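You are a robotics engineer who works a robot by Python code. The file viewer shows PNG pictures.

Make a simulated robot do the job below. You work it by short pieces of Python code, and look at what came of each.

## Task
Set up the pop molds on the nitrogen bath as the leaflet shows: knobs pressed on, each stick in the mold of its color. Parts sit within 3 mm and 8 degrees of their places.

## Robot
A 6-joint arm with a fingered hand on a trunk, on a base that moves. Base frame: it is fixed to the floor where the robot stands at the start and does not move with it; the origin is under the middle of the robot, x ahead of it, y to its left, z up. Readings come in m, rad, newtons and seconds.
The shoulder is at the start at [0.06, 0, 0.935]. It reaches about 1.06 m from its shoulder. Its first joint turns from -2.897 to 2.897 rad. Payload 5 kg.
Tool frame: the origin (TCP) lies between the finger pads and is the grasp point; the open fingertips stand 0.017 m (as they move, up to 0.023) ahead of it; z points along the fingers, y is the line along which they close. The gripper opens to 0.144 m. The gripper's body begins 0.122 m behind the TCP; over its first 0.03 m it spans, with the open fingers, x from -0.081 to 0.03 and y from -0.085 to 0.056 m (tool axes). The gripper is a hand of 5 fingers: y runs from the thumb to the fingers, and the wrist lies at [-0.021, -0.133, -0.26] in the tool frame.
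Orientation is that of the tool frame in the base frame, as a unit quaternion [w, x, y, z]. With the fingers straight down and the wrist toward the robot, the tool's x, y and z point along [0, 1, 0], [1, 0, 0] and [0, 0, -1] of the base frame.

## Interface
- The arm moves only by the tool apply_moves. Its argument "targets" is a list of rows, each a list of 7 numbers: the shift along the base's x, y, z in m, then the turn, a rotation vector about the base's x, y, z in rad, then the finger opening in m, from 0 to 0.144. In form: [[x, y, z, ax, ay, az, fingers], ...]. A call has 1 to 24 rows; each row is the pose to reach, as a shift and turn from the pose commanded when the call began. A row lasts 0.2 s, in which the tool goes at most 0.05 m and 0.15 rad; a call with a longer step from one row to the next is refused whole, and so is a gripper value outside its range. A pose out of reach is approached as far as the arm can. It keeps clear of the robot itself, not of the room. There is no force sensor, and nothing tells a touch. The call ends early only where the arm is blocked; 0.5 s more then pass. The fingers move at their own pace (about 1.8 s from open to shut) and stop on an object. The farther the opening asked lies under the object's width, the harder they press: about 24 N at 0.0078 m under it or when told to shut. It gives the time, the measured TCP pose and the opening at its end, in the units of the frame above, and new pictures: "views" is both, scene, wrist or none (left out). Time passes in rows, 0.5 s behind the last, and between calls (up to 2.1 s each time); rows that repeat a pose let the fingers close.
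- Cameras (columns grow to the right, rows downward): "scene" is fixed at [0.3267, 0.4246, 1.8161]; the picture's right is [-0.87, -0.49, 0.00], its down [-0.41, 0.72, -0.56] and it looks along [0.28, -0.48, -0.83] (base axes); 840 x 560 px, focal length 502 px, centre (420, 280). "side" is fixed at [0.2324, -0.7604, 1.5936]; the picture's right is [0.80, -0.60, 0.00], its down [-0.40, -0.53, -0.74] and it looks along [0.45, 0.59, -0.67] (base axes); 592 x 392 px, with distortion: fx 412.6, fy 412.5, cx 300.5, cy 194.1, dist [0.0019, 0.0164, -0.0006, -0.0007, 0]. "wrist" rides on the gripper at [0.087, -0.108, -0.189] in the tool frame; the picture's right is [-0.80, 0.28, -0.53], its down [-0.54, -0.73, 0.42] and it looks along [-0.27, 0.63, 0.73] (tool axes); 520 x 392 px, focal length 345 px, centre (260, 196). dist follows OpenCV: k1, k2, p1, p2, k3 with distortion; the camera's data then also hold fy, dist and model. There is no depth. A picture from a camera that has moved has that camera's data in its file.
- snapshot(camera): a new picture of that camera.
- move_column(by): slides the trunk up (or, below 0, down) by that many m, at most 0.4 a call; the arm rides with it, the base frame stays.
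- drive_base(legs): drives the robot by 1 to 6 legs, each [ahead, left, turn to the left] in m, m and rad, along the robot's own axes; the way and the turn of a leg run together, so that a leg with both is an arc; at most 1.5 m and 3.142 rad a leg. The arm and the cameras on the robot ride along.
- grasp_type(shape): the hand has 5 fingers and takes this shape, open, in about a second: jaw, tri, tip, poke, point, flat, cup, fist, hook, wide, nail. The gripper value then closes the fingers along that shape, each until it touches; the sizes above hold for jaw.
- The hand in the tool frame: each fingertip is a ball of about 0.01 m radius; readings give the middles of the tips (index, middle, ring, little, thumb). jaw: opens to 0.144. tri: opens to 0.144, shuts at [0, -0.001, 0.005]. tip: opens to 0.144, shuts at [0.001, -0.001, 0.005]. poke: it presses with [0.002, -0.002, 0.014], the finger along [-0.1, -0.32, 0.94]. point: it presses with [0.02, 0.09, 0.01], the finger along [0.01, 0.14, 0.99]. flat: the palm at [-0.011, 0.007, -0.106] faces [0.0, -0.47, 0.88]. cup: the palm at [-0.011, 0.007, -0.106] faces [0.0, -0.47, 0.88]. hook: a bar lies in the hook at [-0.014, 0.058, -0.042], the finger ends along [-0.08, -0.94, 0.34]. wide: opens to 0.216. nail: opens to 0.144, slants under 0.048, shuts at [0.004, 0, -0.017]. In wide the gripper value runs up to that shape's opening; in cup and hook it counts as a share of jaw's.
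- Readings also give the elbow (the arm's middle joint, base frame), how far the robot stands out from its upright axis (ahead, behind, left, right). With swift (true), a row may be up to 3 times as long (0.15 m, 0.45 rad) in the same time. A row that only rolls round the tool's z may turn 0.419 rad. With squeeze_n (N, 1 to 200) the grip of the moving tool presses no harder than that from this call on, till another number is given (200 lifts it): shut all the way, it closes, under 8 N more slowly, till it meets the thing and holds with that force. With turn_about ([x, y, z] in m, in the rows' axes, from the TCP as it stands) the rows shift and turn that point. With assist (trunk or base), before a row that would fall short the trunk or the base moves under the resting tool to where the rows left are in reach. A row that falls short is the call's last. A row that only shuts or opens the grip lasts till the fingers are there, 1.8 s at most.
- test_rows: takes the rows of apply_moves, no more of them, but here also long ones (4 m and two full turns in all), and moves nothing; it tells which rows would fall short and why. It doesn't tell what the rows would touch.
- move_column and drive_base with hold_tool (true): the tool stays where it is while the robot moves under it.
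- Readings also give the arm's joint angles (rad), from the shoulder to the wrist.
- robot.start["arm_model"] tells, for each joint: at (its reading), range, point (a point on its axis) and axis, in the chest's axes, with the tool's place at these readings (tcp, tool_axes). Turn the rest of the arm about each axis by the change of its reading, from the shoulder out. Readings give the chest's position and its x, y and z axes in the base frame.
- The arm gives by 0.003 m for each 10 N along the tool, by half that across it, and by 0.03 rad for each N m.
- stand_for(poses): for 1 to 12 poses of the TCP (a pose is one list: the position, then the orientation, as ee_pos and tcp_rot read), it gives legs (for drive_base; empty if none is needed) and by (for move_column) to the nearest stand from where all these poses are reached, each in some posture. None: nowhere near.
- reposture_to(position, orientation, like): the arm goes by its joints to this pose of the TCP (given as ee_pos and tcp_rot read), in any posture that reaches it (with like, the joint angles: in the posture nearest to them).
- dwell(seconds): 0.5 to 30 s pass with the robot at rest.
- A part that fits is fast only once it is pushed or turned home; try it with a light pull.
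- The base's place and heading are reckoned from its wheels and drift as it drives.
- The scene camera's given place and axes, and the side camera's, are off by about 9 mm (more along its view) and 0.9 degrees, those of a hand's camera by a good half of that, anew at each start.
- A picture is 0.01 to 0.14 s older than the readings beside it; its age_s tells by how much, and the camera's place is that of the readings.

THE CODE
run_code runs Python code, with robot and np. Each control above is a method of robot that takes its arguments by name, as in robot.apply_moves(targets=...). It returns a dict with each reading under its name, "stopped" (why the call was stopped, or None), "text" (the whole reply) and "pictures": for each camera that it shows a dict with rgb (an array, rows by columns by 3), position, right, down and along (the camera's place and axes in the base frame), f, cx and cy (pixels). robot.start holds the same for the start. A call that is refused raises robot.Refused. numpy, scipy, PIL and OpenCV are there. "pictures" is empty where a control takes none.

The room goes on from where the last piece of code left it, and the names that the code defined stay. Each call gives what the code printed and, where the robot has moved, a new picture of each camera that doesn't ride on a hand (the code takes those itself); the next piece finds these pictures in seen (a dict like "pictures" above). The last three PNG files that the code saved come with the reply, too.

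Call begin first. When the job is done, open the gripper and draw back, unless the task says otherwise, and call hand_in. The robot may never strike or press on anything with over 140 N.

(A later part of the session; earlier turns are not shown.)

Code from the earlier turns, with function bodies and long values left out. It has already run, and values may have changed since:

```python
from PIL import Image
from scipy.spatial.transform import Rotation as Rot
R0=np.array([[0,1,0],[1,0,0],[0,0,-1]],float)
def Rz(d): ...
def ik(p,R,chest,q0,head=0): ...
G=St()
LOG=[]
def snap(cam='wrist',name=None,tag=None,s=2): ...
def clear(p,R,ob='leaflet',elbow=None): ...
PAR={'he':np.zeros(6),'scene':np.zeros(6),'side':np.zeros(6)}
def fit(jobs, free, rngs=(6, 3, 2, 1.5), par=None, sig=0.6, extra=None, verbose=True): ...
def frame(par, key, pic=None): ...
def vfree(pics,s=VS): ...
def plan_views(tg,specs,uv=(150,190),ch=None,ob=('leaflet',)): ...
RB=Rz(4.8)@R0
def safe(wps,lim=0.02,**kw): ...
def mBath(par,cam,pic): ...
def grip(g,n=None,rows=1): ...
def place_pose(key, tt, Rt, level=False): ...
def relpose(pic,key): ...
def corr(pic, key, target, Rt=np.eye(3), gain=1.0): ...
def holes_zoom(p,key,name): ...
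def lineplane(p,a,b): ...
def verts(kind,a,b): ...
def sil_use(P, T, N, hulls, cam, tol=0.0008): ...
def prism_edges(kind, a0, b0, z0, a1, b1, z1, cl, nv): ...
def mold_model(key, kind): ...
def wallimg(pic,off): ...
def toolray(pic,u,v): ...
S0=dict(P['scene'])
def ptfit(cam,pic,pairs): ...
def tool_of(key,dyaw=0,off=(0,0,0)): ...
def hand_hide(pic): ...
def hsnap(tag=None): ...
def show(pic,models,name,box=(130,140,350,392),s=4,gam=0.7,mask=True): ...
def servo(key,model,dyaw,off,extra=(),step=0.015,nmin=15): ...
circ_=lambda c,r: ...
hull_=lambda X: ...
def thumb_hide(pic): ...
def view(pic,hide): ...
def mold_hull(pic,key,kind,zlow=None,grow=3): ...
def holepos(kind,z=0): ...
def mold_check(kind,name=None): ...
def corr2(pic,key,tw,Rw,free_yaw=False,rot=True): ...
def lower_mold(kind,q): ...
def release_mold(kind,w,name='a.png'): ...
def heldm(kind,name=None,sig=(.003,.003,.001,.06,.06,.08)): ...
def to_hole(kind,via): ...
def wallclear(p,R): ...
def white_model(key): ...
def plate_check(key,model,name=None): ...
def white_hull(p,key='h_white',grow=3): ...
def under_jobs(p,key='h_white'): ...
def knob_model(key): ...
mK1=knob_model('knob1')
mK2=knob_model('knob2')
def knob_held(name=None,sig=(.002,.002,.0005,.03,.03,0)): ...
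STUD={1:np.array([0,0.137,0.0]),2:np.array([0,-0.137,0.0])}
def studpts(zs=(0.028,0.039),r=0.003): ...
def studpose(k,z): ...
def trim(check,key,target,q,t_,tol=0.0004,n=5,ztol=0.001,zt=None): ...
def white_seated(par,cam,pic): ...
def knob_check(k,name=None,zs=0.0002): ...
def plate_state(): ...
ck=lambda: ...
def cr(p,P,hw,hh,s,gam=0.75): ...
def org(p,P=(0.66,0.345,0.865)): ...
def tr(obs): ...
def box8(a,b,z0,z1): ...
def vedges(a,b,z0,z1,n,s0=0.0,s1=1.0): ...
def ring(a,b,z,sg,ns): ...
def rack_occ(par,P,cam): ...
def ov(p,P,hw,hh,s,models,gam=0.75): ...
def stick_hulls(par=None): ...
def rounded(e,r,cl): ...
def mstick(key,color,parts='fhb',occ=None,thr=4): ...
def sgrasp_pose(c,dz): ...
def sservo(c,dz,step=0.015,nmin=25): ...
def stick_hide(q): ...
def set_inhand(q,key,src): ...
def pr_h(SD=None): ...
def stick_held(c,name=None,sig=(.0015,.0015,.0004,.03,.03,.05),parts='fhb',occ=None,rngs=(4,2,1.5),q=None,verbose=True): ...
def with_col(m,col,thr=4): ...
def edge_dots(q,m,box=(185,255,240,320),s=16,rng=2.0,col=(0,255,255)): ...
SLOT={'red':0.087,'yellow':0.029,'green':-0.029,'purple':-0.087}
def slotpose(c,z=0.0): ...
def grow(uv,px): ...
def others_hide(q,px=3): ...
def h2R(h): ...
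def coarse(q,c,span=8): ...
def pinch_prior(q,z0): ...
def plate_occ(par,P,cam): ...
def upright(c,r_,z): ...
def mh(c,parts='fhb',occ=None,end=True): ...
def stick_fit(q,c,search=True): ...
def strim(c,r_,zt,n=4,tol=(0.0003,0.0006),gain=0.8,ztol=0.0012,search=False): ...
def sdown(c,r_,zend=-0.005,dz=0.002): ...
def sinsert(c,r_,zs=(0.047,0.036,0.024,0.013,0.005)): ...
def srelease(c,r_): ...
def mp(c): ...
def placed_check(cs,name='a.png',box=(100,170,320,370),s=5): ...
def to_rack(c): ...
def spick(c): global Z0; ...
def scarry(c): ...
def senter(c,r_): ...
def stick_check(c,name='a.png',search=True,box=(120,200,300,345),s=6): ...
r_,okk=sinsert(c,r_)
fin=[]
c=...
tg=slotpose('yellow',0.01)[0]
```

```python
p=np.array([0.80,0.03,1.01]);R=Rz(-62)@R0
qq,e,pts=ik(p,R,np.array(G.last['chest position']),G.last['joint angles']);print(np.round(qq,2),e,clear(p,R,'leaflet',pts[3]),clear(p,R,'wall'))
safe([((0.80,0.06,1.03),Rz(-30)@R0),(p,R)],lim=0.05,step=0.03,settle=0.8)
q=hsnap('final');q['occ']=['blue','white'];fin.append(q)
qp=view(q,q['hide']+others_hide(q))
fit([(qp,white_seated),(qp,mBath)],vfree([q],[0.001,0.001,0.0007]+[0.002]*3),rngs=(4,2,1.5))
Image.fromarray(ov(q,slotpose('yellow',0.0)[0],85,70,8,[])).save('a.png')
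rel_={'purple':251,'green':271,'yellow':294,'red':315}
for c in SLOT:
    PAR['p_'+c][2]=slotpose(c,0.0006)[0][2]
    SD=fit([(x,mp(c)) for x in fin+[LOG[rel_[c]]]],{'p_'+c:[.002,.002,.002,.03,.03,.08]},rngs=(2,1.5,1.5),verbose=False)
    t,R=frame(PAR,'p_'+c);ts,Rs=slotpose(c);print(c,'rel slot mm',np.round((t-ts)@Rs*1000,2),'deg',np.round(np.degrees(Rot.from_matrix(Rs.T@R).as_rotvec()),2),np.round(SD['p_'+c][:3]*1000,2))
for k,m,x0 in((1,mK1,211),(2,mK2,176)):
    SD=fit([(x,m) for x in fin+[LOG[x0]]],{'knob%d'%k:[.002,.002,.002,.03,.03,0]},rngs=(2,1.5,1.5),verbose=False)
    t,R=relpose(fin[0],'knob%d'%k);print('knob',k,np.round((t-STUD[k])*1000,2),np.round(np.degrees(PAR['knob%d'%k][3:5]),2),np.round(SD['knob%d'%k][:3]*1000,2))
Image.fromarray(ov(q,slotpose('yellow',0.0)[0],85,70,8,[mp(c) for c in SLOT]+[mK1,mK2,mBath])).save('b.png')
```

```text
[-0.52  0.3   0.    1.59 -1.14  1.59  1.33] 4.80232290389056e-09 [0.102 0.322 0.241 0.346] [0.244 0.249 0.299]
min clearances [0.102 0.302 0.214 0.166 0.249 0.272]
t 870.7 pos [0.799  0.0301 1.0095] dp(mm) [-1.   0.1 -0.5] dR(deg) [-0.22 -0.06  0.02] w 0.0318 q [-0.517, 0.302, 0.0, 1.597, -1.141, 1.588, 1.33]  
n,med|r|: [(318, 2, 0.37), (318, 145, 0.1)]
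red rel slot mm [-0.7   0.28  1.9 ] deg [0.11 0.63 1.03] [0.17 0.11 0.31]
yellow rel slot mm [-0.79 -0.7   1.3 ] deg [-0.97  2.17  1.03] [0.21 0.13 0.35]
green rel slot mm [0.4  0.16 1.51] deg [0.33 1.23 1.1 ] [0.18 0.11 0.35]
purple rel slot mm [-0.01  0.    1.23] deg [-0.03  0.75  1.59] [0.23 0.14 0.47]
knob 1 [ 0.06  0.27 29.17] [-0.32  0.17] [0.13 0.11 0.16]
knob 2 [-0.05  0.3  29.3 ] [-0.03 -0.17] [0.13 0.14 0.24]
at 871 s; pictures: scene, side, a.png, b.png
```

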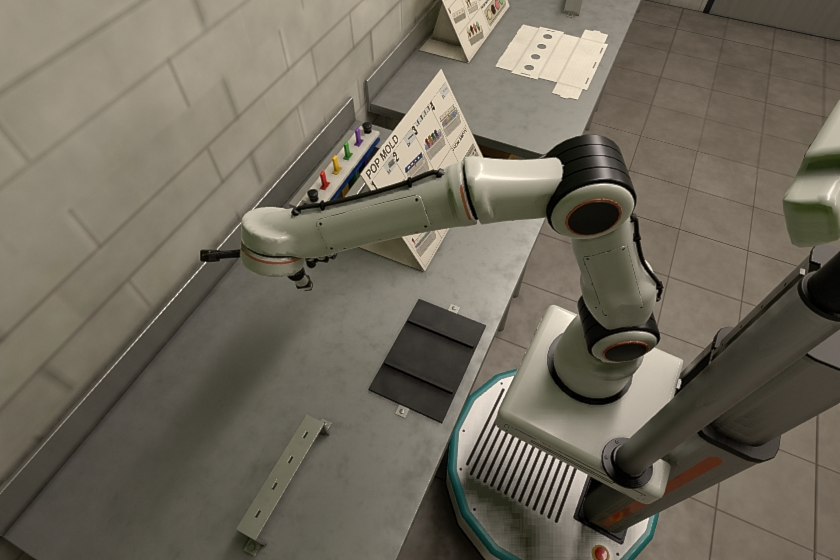

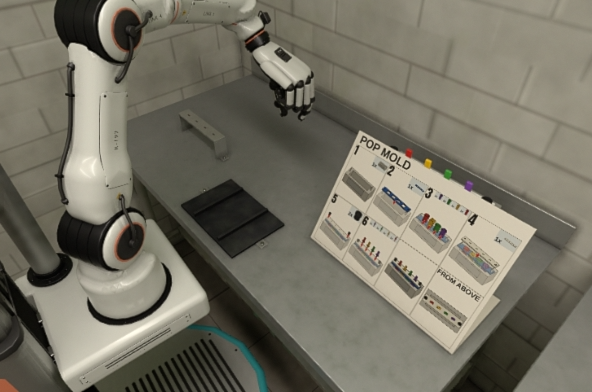

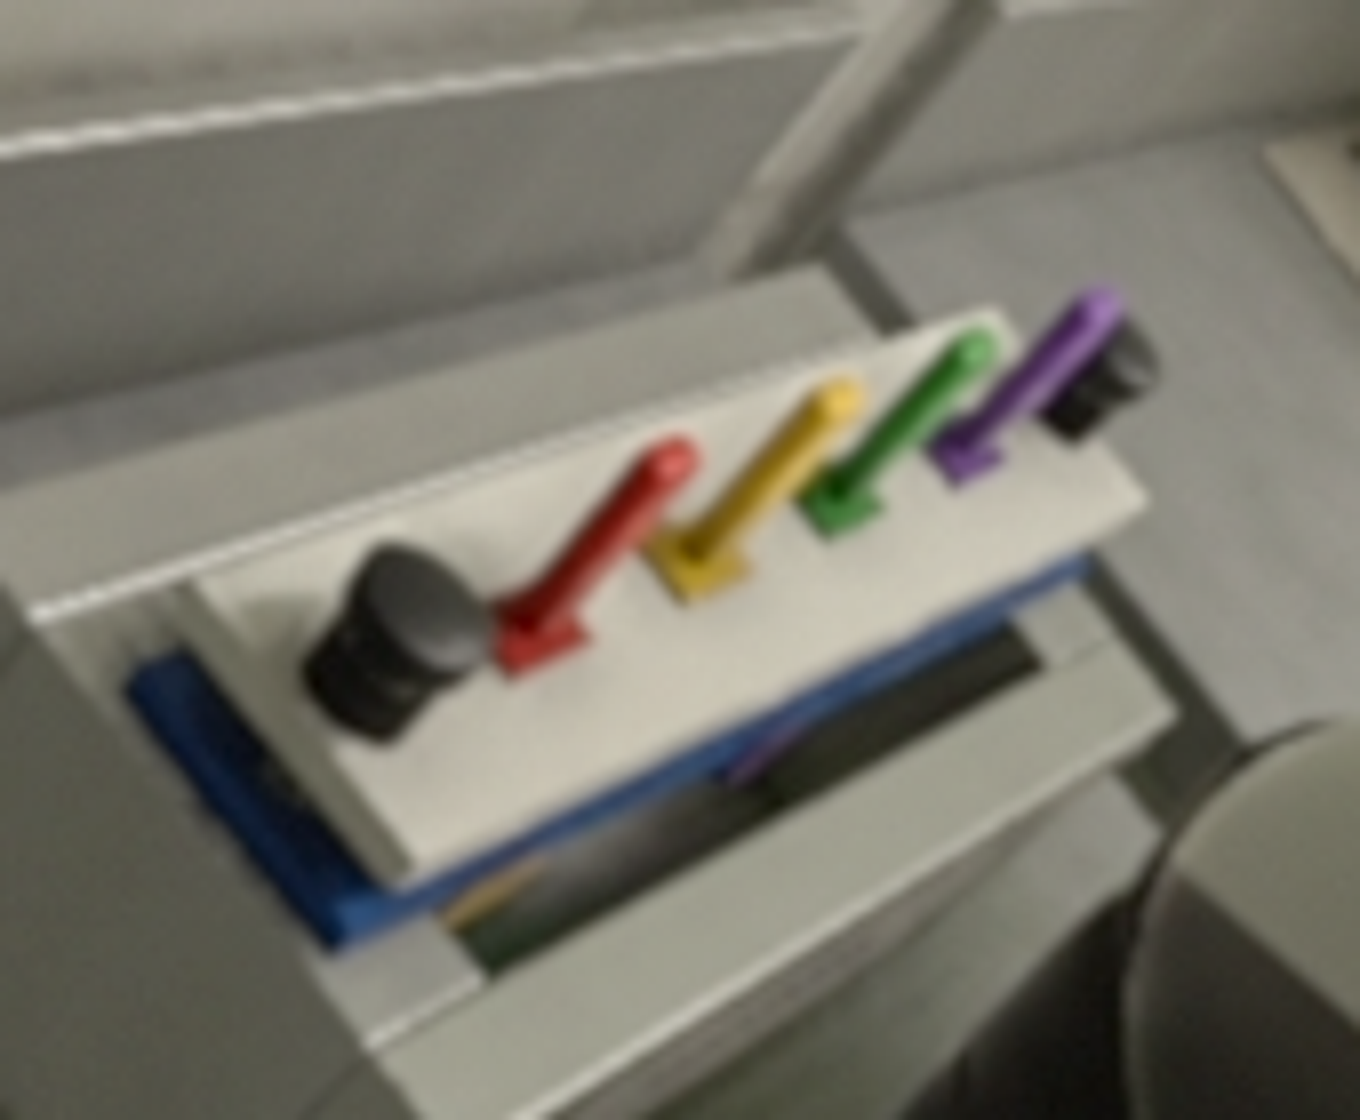

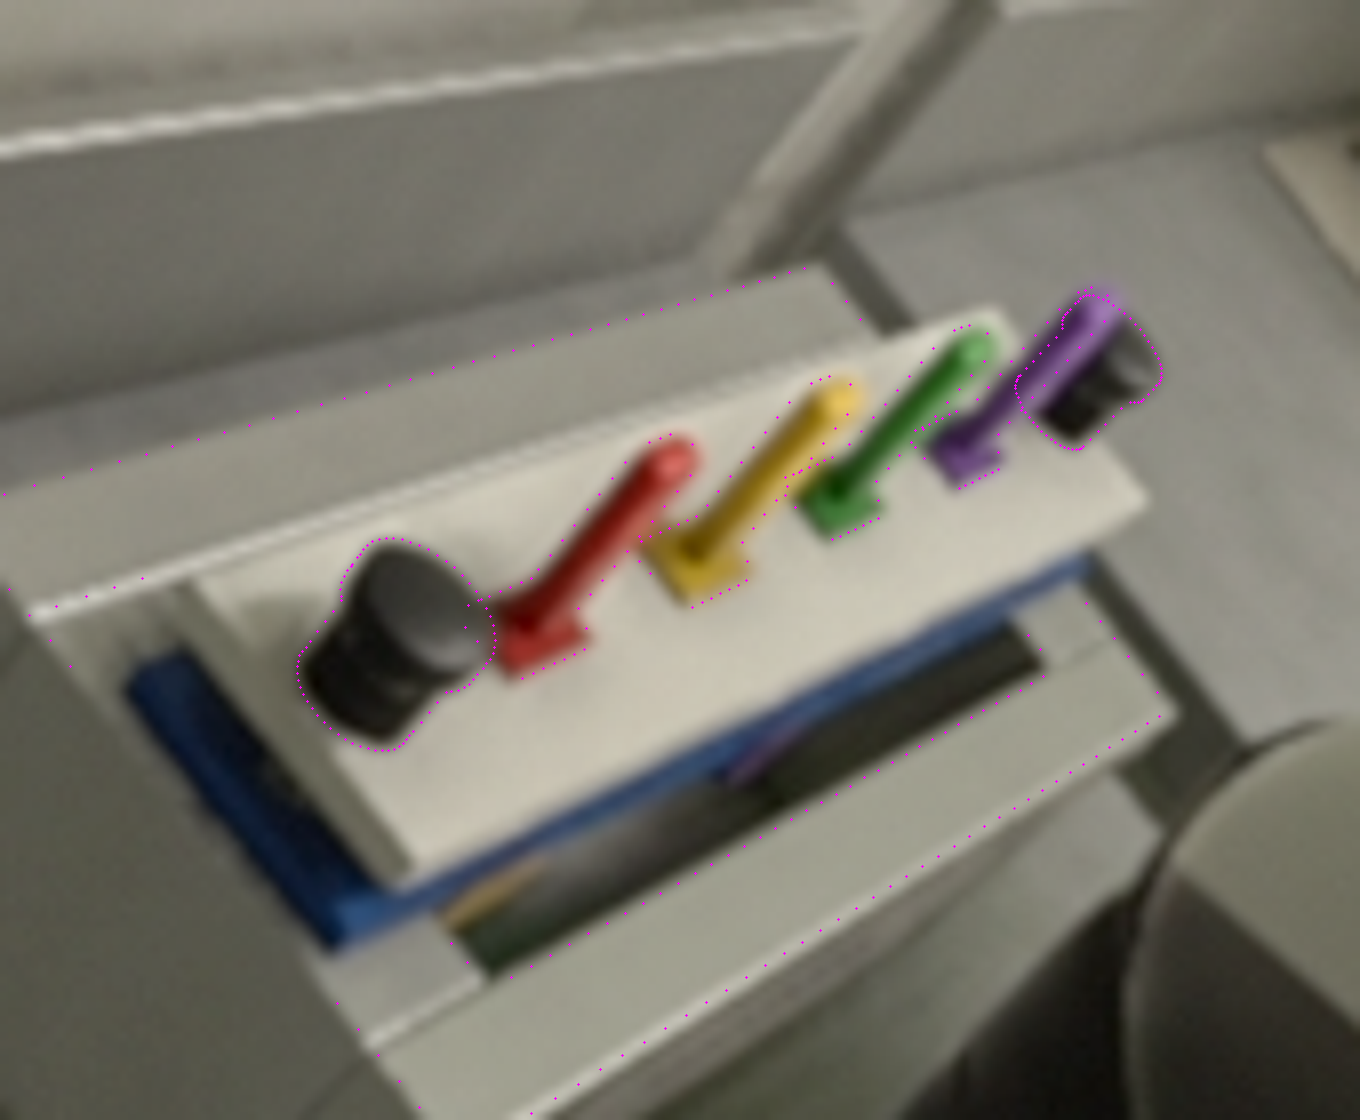

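```python
safe([((0.76,0.10,1.08),Rz(-20)@R0),((0.66,0.16,1.12),Rz(0)@R0)],lim=0.05,step=0.03,settle=0.4)
grip(0.144,200,2)
robot.dwell(seconds=3)
s=snap('scene');d=snap('side')
a=np.hstack([np.array(Image.fromarray(x['rgb']).crop((200,40,560,560)).resize((720,1040),Image.BICUBIC)) for x in (S0,s)])
Image.fromarray(a).save('a.png')
Image.fromarray(np.hstack([np.array(Image.fromarray(s['rgb']).crop((280,105,400,250)).resize((720,870),Image.BICUBIC)),np.array(Image.fromarray(d['rgb']).crop((300,120,550,360)).resize((906,870),Image.BICUBIC))])).save('b.png')
```

```text
min clearances [0.107 0.331 0.248 0.237 0.263 0.306]
t 874.3 pos [0.6605 0.1595 1.1185] dp(mm) [ 0.5 -0.5 -1.5] dR(deg) [ 0.16 -0.   -0.16] w 0.0318 q [-0.761, -0.169, 0.0, 1.871, -0.843, 1.18, 0.637]  
w 0.1366 tips [[0.0003, 0.0808, 0.0046], [-0.0129, -0.0053, -0.0676], [-0.0356, -0.0101, -0.0777], [-0.0512, -0.0119, -0.0882], [-0.0001, -0.0832, 0.0026]] [ 0.0005 -0.0005 -0.0015]
at 884 s; pictures: scene, side, a.png, b.png
```

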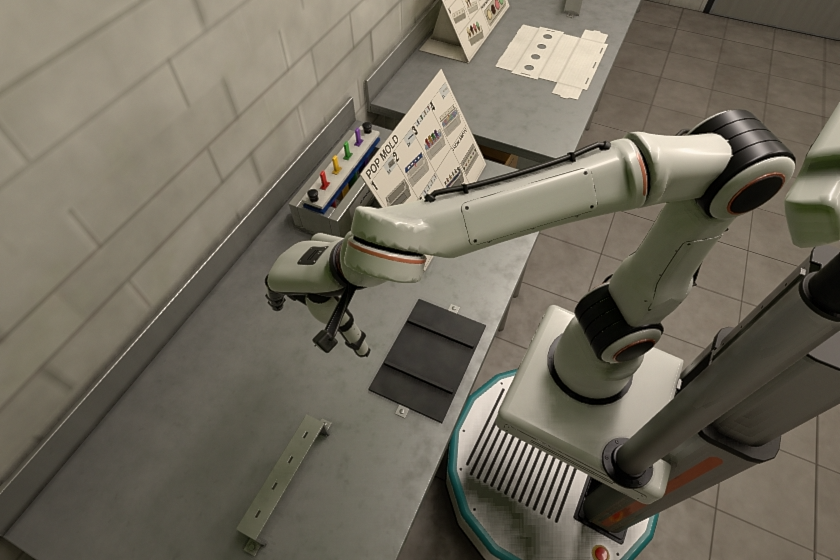

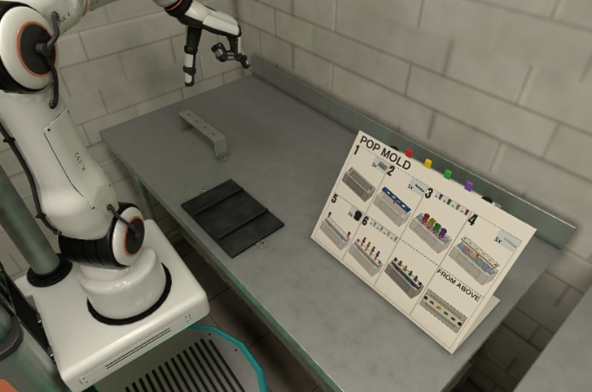

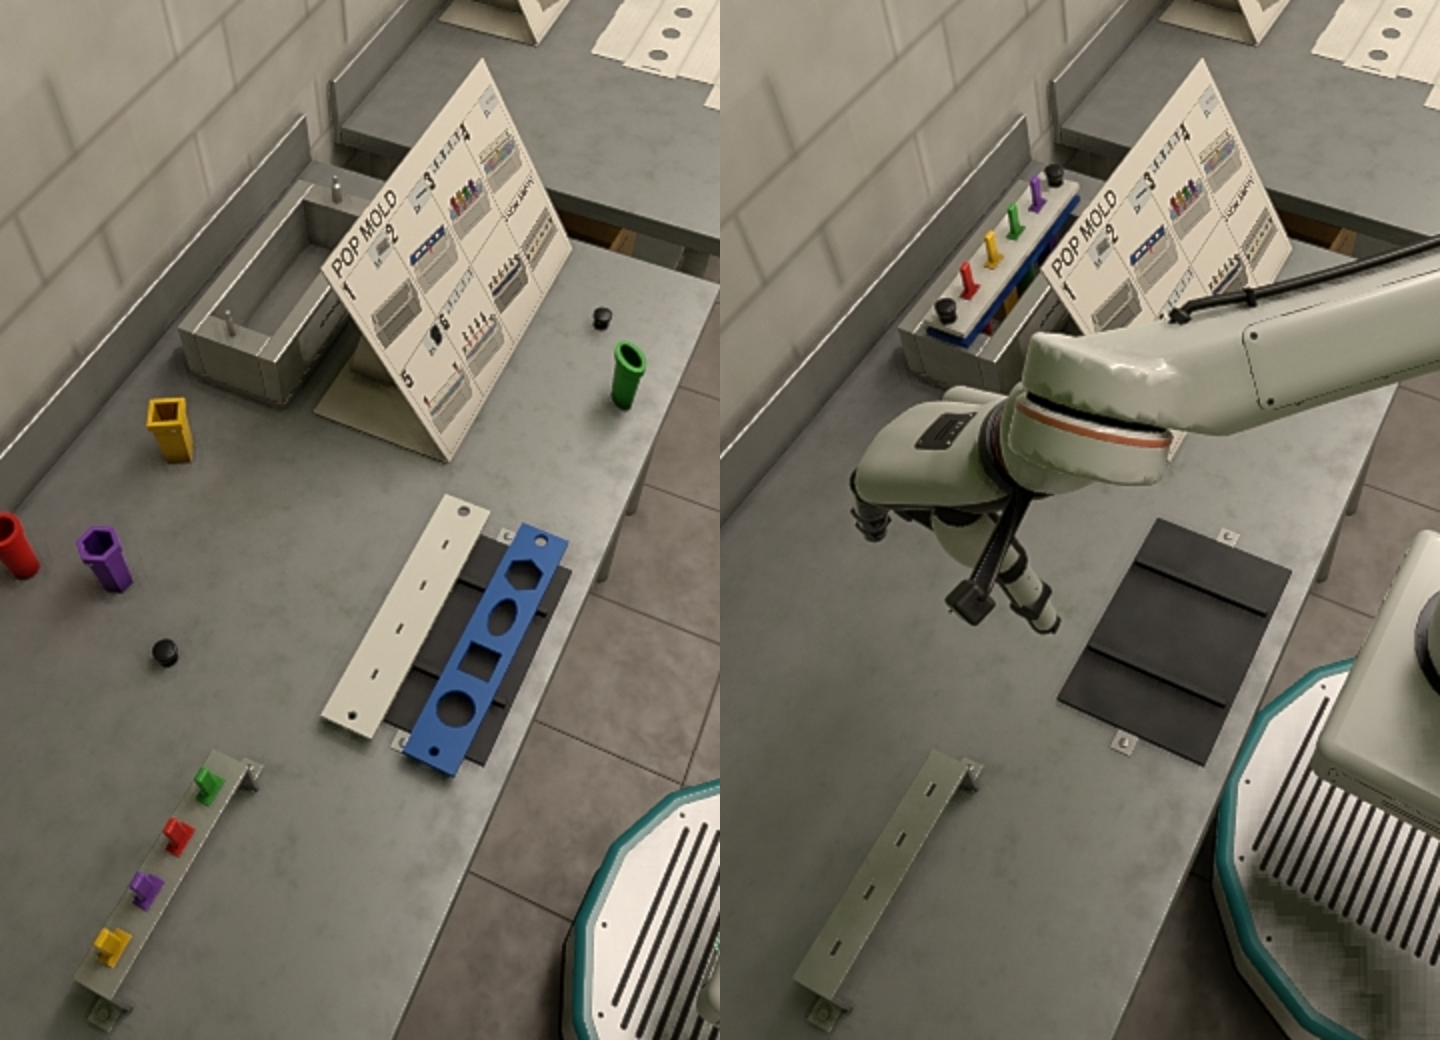

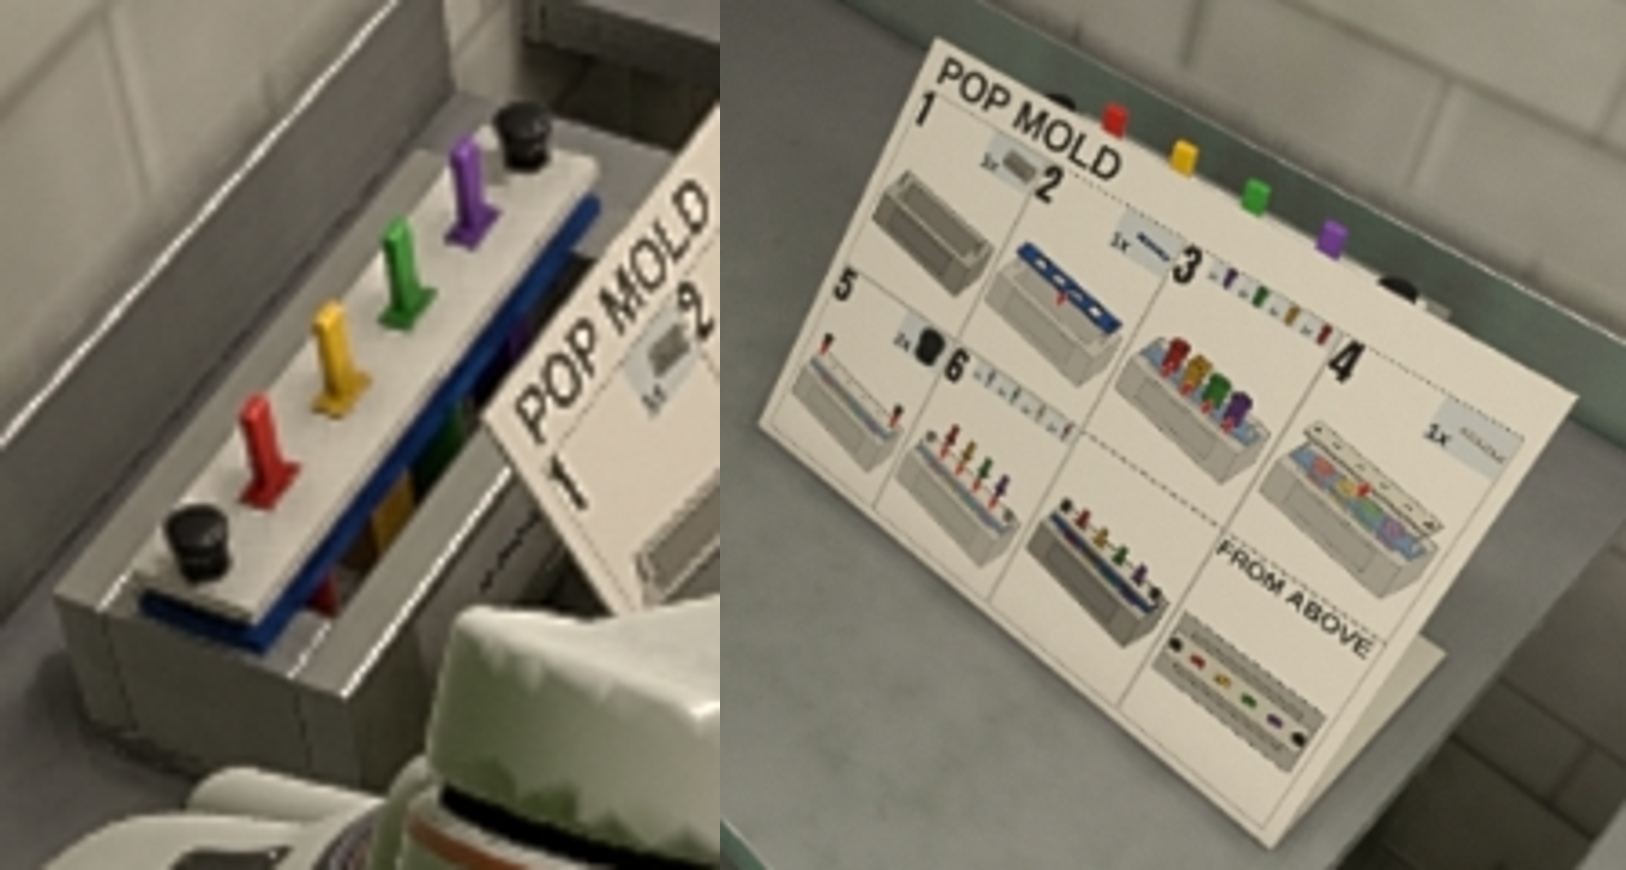

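Request:
hand_in()

```text
Handed in.
```

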